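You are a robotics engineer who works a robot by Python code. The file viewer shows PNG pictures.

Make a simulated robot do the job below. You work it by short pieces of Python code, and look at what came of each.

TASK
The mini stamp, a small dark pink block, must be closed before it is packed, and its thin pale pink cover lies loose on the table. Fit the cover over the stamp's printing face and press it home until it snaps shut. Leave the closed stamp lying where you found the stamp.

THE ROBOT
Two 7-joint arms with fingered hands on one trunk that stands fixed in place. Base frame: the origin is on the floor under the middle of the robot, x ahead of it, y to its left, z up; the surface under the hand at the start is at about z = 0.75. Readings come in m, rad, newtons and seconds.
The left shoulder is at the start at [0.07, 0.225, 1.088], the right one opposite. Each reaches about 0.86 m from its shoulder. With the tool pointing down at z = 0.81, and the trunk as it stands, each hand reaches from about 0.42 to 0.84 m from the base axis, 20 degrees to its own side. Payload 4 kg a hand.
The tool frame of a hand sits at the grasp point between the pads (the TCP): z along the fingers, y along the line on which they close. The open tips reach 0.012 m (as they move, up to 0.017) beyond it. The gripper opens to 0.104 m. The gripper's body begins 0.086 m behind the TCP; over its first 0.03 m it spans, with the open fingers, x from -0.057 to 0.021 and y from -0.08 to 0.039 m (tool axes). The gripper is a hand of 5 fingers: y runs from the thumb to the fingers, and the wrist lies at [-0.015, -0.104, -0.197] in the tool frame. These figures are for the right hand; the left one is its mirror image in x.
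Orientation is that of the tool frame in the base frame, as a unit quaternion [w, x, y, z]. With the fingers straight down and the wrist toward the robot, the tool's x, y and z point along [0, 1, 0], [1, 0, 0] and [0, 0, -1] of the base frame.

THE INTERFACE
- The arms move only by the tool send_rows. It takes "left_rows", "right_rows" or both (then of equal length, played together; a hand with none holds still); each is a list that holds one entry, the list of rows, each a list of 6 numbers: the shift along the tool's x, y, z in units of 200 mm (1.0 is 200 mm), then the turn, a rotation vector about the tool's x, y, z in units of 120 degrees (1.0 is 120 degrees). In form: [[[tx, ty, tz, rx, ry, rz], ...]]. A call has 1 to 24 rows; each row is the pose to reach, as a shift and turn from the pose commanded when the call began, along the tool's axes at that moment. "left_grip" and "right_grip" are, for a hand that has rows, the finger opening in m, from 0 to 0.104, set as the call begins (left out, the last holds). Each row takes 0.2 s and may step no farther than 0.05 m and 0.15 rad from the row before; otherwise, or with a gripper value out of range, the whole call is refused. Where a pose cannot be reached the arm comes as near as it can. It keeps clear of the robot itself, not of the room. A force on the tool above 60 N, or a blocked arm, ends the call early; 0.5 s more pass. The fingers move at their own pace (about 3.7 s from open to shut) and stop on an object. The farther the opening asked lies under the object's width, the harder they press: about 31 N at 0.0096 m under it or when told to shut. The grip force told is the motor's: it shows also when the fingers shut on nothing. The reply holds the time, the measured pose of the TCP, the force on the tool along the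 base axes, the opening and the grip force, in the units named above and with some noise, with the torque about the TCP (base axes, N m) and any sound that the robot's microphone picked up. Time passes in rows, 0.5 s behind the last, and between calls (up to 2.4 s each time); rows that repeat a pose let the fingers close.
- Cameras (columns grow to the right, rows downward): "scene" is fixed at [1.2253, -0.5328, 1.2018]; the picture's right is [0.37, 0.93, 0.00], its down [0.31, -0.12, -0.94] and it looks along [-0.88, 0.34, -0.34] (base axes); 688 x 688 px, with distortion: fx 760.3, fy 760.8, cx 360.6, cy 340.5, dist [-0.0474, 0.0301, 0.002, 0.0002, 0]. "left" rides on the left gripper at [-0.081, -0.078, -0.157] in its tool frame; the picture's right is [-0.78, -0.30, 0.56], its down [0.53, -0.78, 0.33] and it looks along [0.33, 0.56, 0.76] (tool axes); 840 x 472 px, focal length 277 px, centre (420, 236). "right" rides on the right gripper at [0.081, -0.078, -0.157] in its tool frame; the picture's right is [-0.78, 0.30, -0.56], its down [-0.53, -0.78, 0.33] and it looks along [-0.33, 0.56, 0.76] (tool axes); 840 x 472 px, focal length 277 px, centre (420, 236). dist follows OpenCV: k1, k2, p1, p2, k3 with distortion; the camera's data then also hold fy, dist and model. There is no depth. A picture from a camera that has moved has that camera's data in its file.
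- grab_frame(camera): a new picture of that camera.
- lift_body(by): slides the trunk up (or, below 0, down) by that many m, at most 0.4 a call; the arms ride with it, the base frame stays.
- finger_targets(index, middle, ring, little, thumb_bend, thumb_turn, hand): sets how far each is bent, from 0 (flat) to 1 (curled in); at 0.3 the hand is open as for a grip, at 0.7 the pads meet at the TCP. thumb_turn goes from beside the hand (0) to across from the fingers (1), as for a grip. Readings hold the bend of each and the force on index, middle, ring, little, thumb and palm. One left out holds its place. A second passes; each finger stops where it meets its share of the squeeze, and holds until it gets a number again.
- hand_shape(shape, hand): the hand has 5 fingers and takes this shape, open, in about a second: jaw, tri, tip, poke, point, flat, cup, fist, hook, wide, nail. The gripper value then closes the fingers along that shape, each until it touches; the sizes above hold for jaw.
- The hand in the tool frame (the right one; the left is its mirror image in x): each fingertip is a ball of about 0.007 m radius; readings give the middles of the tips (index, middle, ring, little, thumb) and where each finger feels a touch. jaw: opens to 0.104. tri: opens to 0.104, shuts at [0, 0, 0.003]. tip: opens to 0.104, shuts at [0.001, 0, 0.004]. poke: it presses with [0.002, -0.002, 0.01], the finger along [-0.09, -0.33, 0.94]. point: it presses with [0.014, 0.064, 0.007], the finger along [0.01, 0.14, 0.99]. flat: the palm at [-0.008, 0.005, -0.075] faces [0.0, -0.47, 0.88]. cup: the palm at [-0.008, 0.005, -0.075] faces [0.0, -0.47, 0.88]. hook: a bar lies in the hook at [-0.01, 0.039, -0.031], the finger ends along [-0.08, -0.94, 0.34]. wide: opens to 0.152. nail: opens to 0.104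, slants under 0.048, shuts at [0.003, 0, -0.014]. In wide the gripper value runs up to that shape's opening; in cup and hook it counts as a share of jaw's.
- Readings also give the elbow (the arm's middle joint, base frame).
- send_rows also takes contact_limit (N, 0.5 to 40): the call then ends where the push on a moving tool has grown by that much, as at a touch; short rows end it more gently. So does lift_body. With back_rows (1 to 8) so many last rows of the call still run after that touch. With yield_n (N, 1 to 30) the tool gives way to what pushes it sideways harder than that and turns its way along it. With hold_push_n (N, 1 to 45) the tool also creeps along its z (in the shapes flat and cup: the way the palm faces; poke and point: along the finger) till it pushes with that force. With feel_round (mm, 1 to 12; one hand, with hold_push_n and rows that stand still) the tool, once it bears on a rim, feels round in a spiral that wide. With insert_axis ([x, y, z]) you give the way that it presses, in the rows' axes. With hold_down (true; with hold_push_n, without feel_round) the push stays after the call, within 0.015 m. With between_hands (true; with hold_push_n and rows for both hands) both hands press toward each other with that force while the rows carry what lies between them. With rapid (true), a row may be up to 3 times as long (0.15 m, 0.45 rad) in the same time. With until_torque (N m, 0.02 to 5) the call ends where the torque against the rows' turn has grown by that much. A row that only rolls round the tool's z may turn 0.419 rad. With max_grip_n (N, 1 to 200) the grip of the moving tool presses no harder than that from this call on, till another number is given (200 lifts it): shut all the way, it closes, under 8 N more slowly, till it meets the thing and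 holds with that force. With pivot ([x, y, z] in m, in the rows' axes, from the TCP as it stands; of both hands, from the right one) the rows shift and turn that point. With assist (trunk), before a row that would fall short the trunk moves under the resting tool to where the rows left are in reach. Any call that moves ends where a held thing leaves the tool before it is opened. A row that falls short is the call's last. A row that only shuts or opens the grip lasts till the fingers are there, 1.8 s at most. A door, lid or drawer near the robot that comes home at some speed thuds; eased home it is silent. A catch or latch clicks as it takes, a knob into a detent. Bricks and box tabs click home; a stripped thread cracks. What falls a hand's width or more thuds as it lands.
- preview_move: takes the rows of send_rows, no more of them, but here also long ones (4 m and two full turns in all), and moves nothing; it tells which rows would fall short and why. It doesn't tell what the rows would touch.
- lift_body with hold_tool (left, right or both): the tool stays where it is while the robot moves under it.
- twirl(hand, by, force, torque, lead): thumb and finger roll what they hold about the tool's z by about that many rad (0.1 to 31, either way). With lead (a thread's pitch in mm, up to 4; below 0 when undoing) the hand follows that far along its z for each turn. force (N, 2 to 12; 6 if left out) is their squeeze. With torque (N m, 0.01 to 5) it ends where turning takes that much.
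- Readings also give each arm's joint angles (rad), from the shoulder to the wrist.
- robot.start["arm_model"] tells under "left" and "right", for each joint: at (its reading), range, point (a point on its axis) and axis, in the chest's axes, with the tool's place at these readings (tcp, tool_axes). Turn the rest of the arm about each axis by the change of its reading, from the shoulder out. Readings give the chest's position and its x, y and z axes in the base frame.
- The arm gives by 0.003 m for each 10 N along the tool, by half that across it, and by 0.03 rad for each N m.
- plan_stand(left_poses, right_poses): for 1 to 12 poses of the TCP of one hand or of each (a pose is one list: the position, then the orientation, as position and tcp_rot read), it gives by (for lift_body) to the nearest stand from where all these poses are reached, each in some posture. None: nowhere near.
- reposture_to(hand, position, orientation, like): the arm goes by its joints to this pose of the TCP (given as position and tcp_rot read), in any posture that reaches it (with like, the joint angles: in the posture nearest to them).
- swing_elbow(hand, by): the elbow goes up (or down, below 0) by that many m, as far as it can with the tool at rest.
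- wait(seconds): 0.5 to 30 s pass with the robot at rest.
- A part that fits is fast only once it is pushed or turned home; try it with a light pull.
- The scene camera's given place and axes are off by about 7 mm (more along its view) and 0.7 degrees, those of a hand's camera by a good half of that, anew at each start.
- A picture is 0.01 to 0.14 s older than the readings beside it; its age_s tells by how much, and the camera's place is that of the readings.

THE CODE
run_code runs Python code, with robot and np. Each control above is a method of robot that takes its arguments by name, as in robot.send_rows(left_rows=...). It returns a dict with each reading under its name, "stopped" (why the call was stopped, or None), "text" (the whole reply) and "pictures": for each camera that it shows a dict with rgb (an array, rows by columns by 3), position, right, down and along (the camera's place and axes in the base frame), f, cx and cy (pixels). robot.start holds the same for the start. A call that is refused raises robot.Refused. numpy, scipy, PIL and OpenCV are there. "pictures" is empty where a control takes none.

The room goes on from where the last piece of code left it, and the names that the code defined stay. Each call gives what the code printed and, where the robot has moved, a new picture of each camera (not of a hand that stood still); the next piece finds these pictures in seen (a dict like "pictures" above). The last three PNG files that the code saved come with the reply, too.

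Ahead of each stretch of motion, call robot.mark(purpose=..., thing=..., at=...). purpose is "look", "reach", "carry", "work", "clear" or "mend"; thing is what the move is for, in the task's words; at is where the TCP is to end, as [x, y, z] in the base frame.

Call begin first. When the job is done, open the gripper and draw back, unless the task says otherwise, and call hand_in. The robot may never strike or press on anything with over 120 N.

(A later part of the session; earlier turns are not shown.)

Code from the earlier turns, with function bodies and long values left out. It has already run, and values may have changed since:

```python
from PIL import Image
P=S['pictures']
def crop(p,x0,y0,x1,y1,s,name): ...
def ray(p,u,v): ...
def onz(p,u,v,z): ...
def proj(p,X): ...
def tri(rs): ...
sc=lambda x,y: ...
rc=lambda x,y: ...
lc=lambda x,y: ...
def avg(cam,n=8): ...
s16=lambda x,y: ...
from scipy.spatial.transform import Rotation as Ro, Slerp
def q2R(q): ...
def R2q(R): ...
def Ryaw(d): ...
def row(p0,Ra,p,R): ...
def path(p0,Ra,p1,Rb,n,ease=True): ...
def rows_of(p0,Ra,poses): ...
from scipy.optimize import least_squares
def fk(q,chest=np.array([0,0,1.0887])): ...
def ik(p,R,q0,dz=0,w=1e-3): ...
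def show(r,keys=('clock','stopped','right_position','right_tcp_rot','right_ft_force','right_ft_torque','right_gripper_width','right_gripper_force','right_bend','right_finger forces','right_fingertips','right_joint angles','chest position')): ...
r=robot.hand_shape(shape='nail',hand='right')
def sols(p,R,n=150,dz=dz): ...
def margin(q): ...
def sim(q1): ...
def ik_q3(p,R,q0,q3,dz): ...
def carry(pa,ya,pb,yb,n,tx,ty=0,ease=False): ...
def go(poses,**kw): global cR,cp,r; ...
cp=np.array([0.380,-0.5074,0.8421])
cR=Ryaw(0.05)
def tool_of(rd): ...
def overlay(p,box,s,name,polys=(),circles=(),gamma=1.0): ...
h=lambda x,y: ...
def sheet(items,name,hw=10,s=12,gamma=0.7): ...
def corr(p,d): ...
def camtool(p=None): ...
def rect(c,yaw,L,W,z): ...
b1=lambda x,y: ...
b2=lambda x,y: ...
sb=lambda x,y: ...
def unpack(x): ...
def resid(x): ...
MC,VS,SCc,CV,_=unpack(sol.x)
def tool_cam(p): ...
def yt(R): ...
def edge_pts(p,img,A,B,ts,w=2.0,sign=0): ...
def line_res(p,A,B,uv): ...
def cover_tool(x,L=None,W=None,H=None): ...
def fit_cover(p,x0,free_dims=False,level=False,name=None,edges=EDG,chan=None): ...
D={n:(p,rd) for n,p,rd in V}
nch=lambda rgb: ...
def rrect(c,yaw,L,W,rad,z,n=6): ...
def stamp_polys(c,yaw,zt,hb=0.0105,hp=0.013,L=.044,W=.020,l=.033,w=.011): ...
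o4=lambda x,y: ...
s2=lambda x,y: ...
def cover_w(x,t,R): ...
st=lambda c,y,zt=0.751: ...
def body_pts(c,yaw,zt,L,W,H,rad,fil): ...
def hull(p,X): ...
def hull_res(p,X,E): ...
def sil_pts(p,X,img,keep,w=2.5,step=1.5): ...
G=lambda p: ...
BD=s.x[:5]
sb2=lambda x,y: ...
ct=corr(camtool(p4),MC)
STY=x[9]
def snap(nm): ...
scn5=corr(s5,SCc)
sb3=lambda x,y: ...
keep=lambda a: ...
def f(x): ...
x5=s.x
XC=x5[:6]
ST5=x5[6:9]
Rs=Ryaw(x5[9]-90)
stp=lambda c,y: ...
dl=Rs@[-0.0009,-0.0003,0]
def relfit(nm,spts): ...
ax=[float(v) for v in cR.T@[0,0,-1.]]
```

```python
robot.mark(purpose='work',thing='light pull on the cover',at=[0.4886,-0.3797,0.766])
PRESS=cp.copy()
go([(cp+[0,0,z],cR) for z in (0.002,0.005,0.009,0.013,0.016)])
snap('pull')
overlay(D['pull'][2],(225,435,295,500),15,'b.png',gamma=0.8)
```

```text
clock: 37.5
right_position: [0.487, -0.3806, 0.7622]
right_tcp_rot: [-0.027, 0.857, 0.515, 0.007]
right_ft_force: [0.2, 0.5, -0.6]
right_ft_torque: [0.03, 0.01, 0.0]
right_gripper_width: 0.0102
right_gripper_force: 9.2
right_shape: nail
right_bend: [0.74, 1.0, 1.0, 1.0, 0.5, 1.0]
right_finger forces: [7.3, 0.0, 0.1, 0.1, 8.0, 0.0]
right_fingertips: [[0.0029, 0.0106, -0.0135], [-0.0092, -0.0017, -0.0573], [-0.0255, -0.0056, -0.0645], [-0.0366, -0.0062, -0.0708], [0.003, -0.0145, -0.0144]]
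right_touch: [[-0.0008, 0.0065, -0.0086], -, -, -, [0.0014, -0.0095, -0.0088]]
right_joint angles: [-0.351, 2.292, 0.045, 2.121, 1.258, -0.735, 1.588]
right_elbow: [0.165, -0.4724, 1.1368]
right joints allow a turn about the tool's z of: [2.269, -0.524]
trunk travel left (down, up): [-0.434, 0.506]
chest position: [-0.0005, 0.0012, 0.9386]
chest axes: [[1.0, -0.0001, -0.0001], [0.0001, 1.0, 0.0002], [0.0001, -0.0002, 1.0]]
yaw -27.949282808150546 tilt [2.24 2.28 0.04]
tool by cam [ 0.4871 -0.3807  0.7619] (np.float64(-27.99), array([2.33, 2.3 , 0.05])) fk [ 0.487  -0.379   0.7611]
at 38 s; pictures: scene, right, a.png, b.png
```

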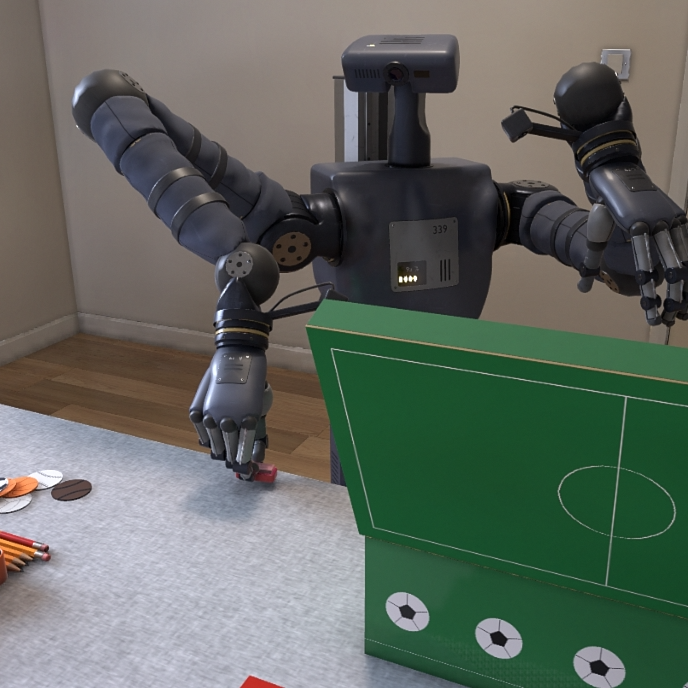

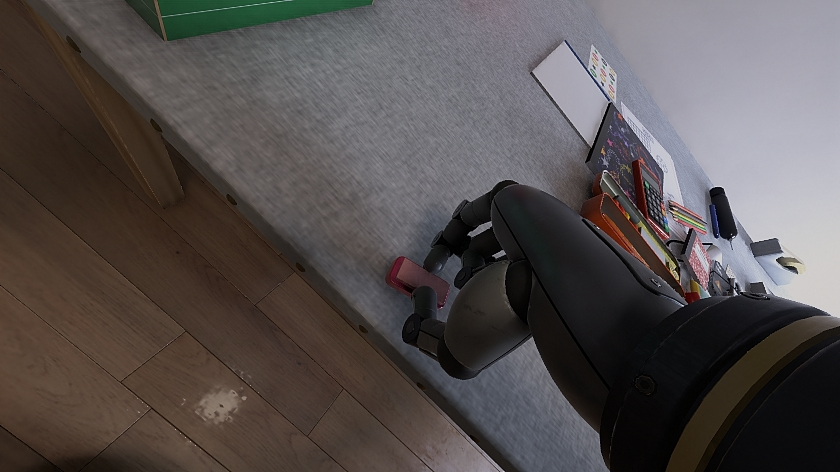

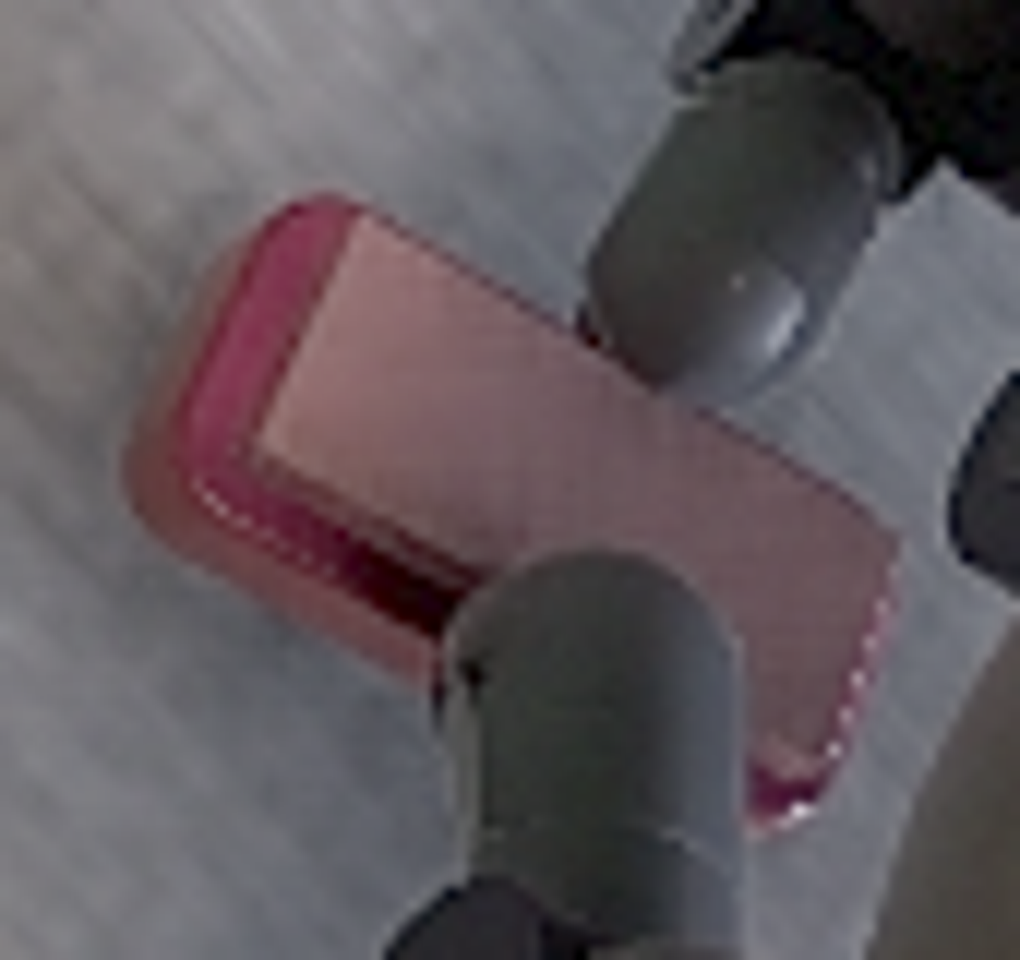

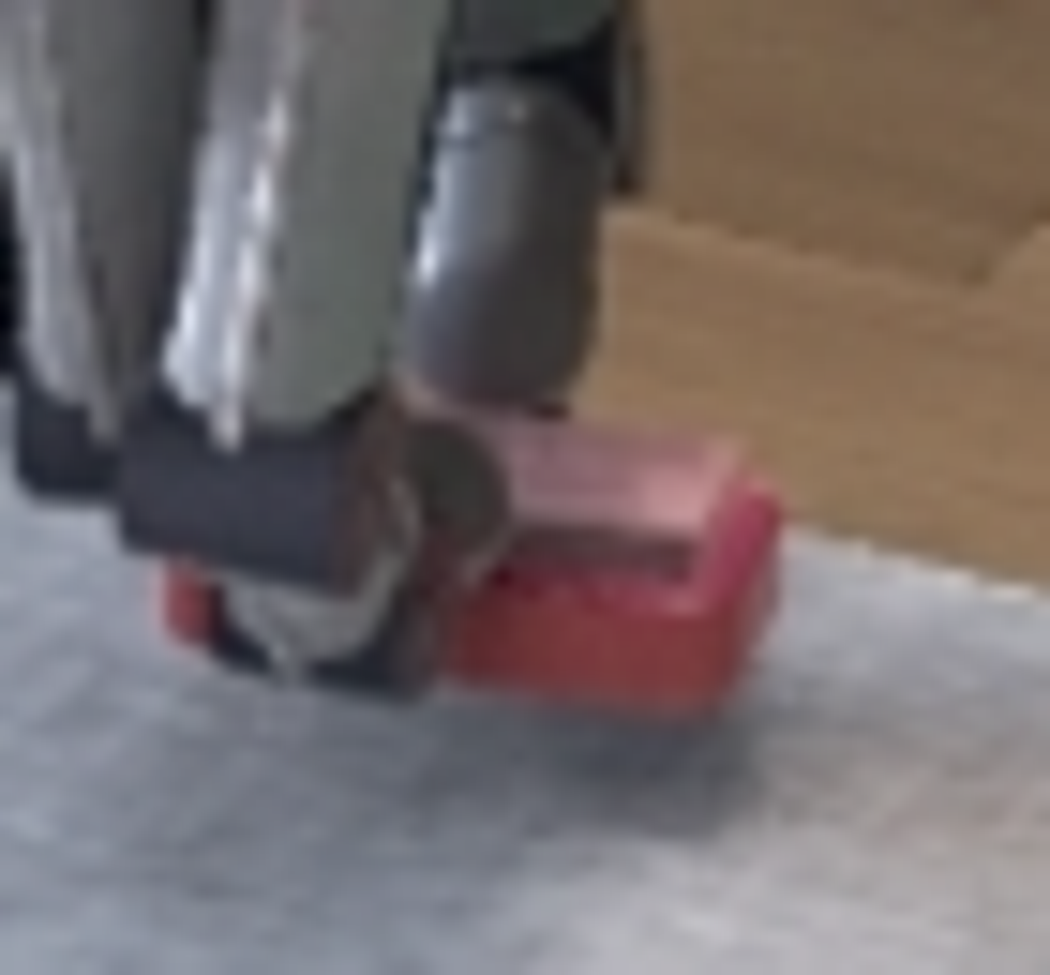

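```python
cp=np.array([0.487,-0.3804,0.762])
dest=np.array([0.5618,-0.4119,0.759]); Rdest=Ro.from_euler('z',1.3,degrees=True).as_matrix()@cR
robot.mark(purpose='carry',thing='closed stamp, back to where it was found',at=[0.5618,-0.4119,0.753])
ps=path(cp,cR,dest,Rdest,8); ps=[(p+[0,0,0.008*np.sin(np.pi*(i+1)/8)],R) for i,(p,R) in enumerate(ps)]
go(ps)
if not r['stopped']:
    go([(cp-[0,0,z],cR) for z in (0.002,0.004,0.0055,0.007,0.008,0.009,0.010,0.011)],contact_limit=2.5)
snap('down')
overlay(D['down'][2],(210,480,280,545),15,'b.png',gamma=0.8)
```

```text
clock: 39.6
right_position: [0.5637, -0.4114, 0.7571]
right_tcp_rot: [-0.026, 0.853, 0.521, 0.007]
right_ft_force: [0.5, 0.7, -0.6]
right_ft_torque: [-0.04, 0.04, 0.0]
right_gripper_width: 0.0102
right_gripper_force: 9.1
right_shape: nail
right_bend: [0.74, 1.0, 1.0, 1.0, 0.5, 1.0]
right_finger forces: [7.2, 0.1, 0.0, 0.0, 8.0, 0.1]
right_fingertips: [[0.0029, 0.0106, -0.0135], [-0.0092, -0.0017, -0.0573], [-0.0255, -0.0056, -0.0645], [-0.0366, -0.0062, -0.0708], [0.003, -0.0145, -0.0144]]
right_touch: [[-0.0004, 0.006, -0.0092], -, -, -, [0.0015, -0.0094, -0.0085]]
right_joint angles: [-0.585, 2.295, 0.209, 1.803, 1.421, -0.682, 1.333]
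right_elbow: [0.2092, -0.4707, 1.115]
right joints allow a turn about the tool's z of: [1.92, -2.094]
trunk travel left (down, up): [-0.434, 0.506]
chest position: [-0.0005, 0.0012, 0.9385]
chest axes: [[1.0, 0.0, 0.0], [0.0, 1.0, 0.0002], [0.0, -0.0002, 1.0]]
yaw -27.12652092199606 tilt [2.12 2.24 0.04]
clock: 41.3
right_position: [0.562, -0.4113, 0.7533]
right_tcp_rot: [-0.027, 0.853, 0.521, 0.009]
right_ft_force: [-0.5, -0.1, 0.9]
right_ft_torque: [0.01, 0.0, 0.0]
right_gripper_width: 0.0103
right_gripper_force: 8.8
right_shape: nail
right_bend: [0.74, 1.0, 1.0, 1.0, 0.5, 1.0]
right_finger forces: [7.6, 0.0, 0.0, 0.0, 9.4, 0.0]
right_fingertips: [[0.0029, 0.0106, -0.0135], [-0.0092, -0.0017, -0.0573], [-0.0255, -0.0056, -0.0645], [-0.0366, -0.0062, -0.0708], [0.003, -0.0145, -0.0144]]
right_touch: [[-0.0001, 0.0052, -0.0079], -, -, -, [0.0007, -0.0094, -0.0086]]
right_joint angles: [-0.599, 2.293, 0.209, 1.805, 1.403, -0.674, 1.351]
right_elbow: [0.2106, -0.4711, 1.1107]
right joints allow a turn about the tool's z of: [1.92, -1.92]
trunk travel left (down, up): [-0.434, 0.506]
chest position: [-0.0006, 0.0013, 0.9385]
chest axes: [[1.0, 0.0, 0.0], [0.0, 1.0, 0.0001], [0.0, -0.0001, 1.0]]
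stopped in row 6 (right hand): the force on the tool changed by as much as was asked; the commanded pose now lies on the row's line, as far along as the tool got
yaw -27.122259418627998 tilt [2.1  2.49 0.05]
tool by cam [ 0.5622 -0.4118  0.7526] (np.float64(-27.05), array([2.15, 2.24, 0.04])) fk [ 0.5616 -0.4105  0.752 ]
at 41 s; pictures: scene, right, a.png, b.png
```

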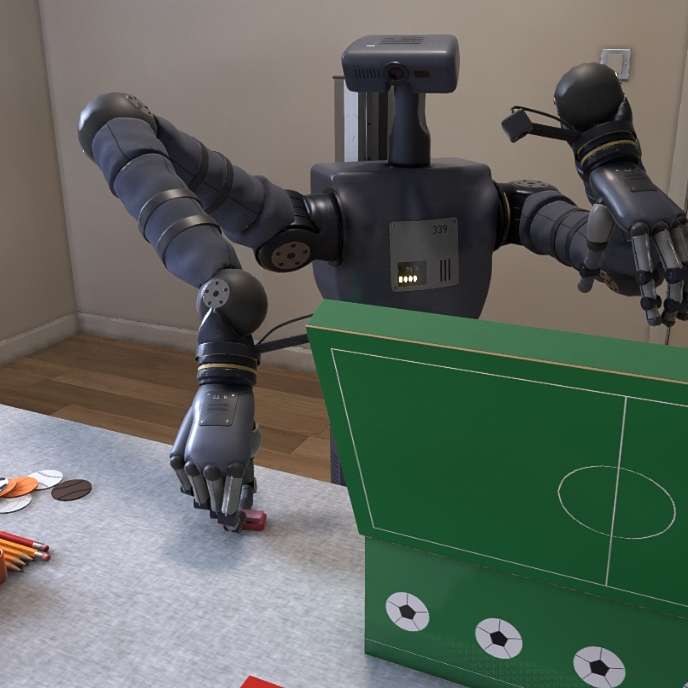

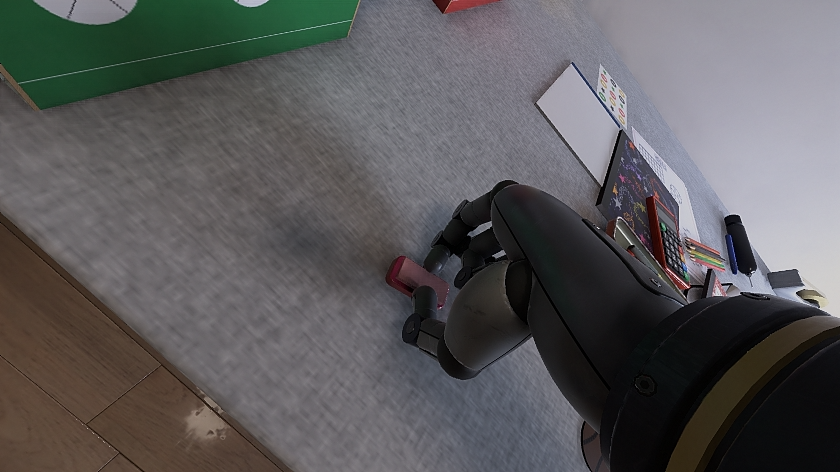

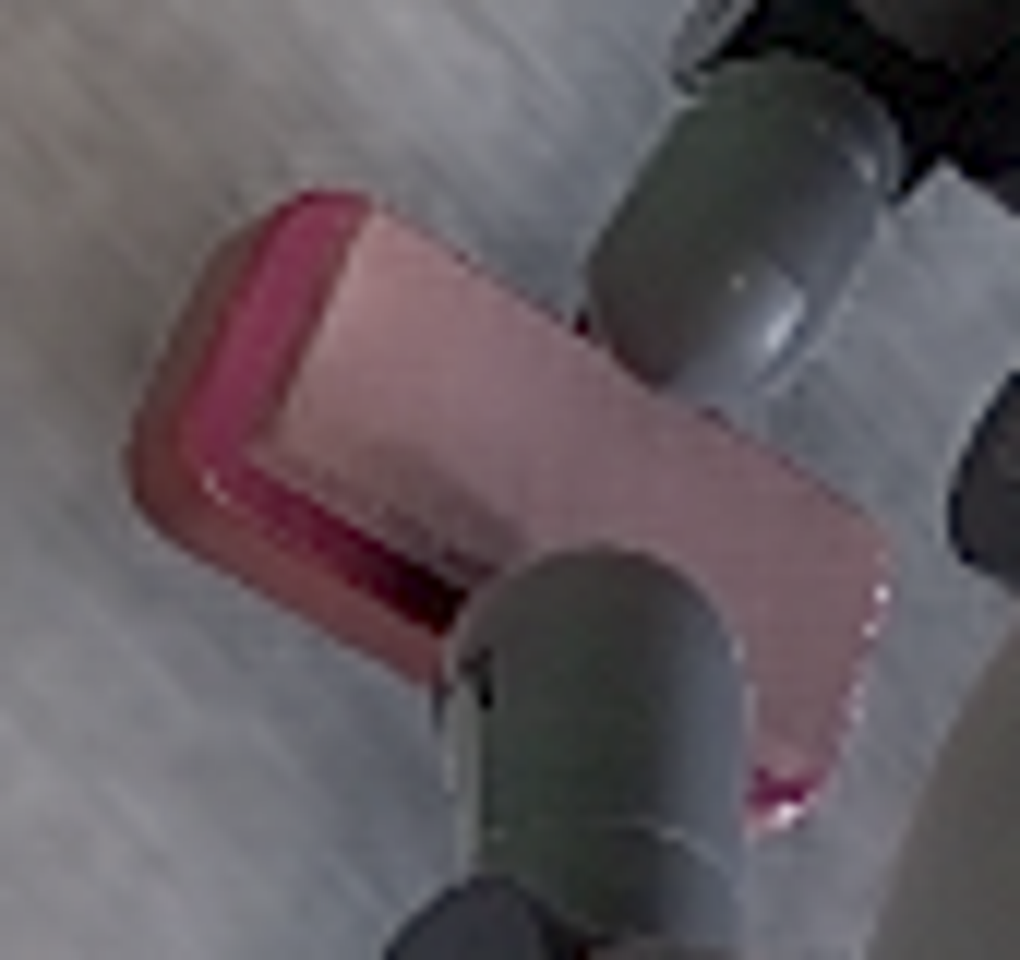

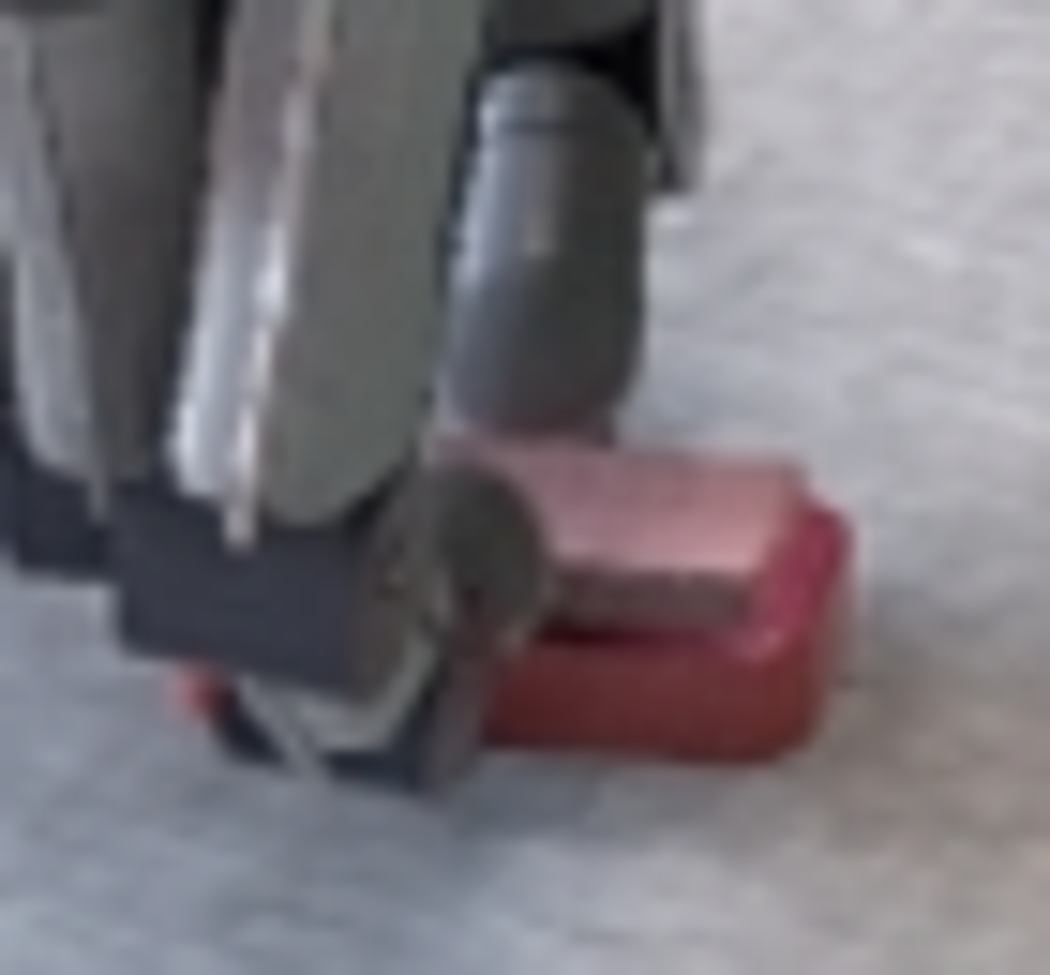

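```python
up=np.array([0.545,-0.412,0.86])
robot.mark(purpose='clear',thing='closed stamp',at=[float(v) for v in up])
ps=[(cp.copy(),cR)]*4+[(cp+[0,0,0.004],cR),(cp+[0,0,0.014],cR)]
a=cp+[0,0,0.014]
ps+=[(a+(up-a)*s_,cR) for s_ in (0.2,0.45,0.68,0.86,0.96,1.0)]
go(ps,right_grip=0.036)
snap('end')
p,_,s_=D['end']
overlay(p,(320,260,420,350),10,'a.png',gamma=0.6)
im=Image.new('RGB',(960,1280))
for i,q in enumerate((P['scene'],s_)): im.paste(Image.fromarray(q['rgb'][500:540,215:275]).resize((960,640),Image.BICUBIC),(0,640*i))
im.save('b.png')
```

```text
clock: 44.9
right_position: [0.5465, -0.4129, 0.8595]
right_tcp_rot: [-0.026, 0.853, 0.522, 0.007]
right_ft_force: [0.1, -0.5, 0.0]
right_ft_torque: [0.02, 0.01, 0.02]
right_gripper_width: 0.0356
right_gripper_force: 0.0
right_shape: nail
right_bend: [0.67, 0.93, 0.95, 0.96, 0.47, 1.0]
right_finger forces: [0.1, 0.1, 0.1, 0.0, 0.1, 0.1]
right_fingertips: [[0.0017, 0.0254, -0.0135], [-0.0095, -0.0023, -0.0484], [-0.025, -0.0072, -0.0556], [-0.0364, -0.0078, -0.0616], [0.0023, -0.0256, -0.015]]
right_joint angles: [-0.339, 2.272, 0.241, 1.798, 1.66, -0.887, 1.087]
right_elbow: [0.1595, -0.4736, 1.1371]
right joints allow a turn about the tool's z of: [1.92, -2.443]
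trunk travel left (down, up): [-0.434, 0.506]
chest position: [-0.0004, 0.0012, 0.9385]
chest axes: [[1.0, 0.0, -0.0002], [0.0, 1.0, 0.0002], [0.0002, -0.0002, 1.0]]
yaw -27.02877947914608 tilt [2.12 2.24 0.04]
tool by cam [ 0.545  -0.412   0.8584] (np.float64(-26.99), array([2.06, 2.33, 0.04])) fk [ 0.5452 -0.4107  0.8594]
at 45 s; pictures: scene, right, a.png, b.png
```

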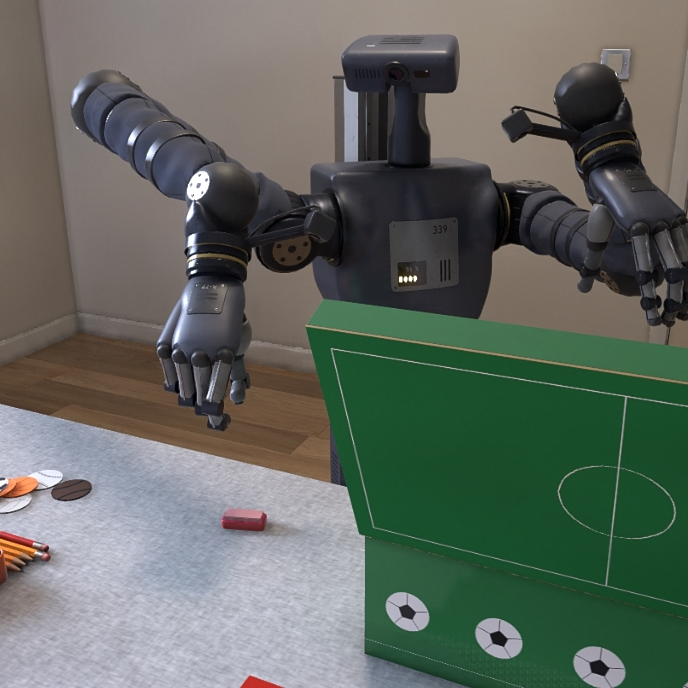

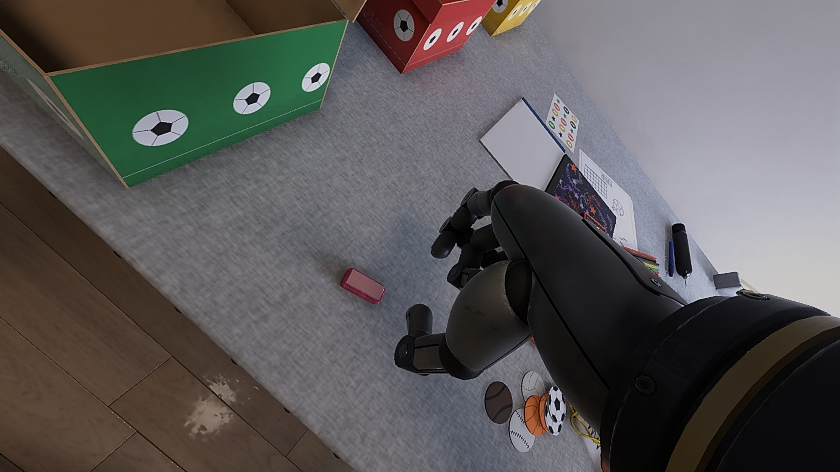

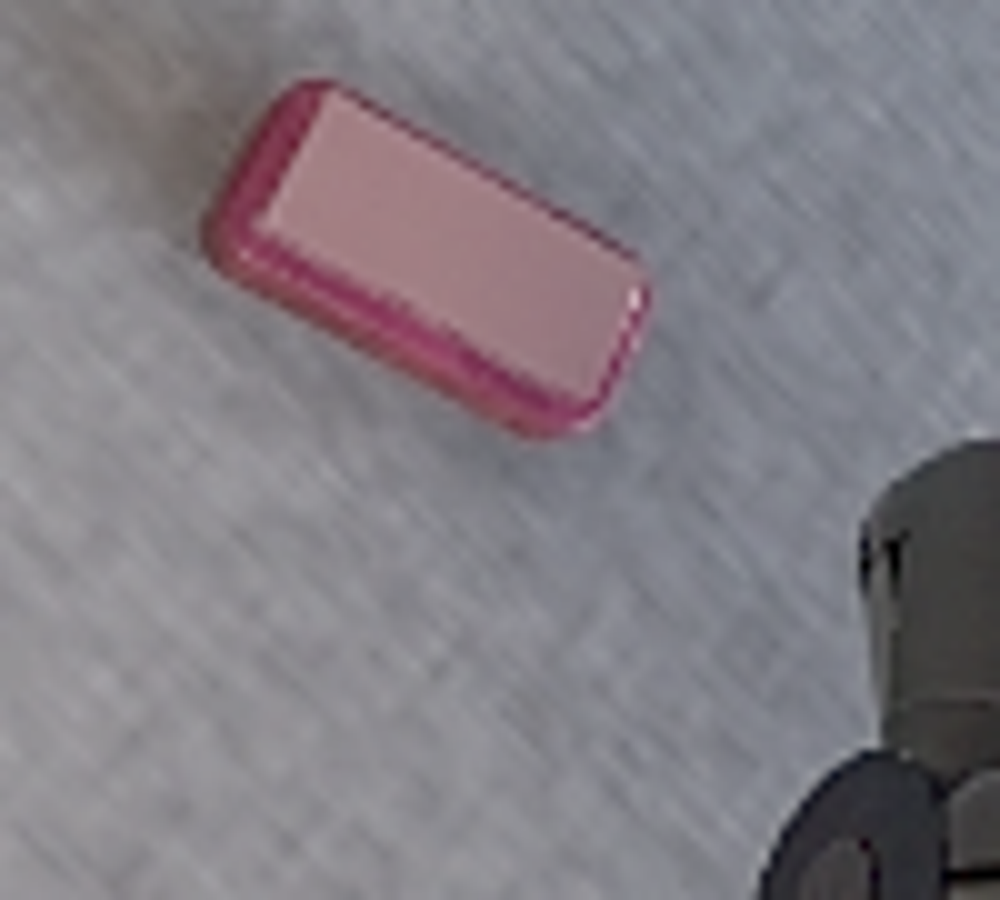

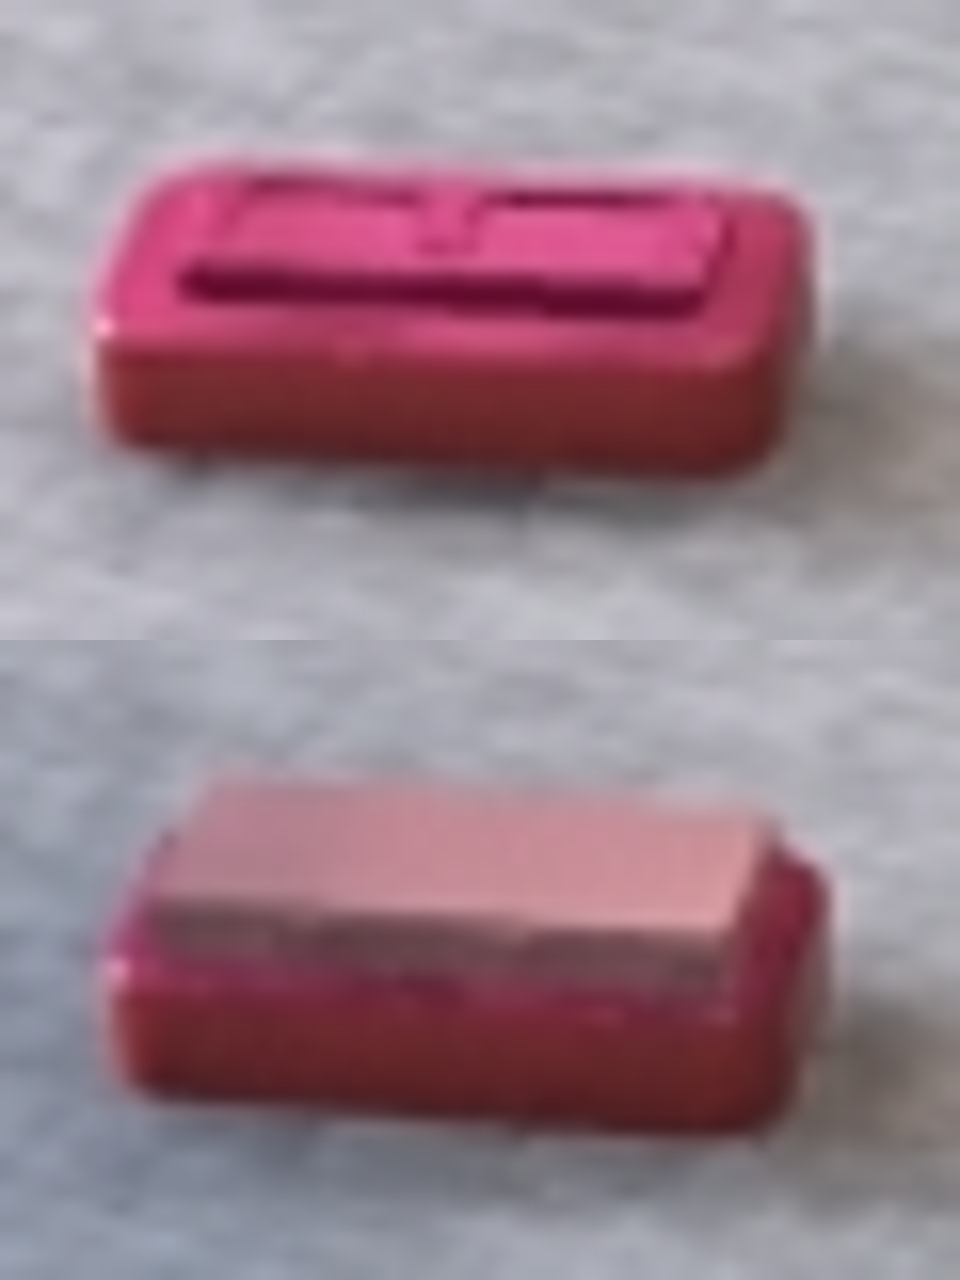

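Request:
hand_in()

```text
Handed in.
```

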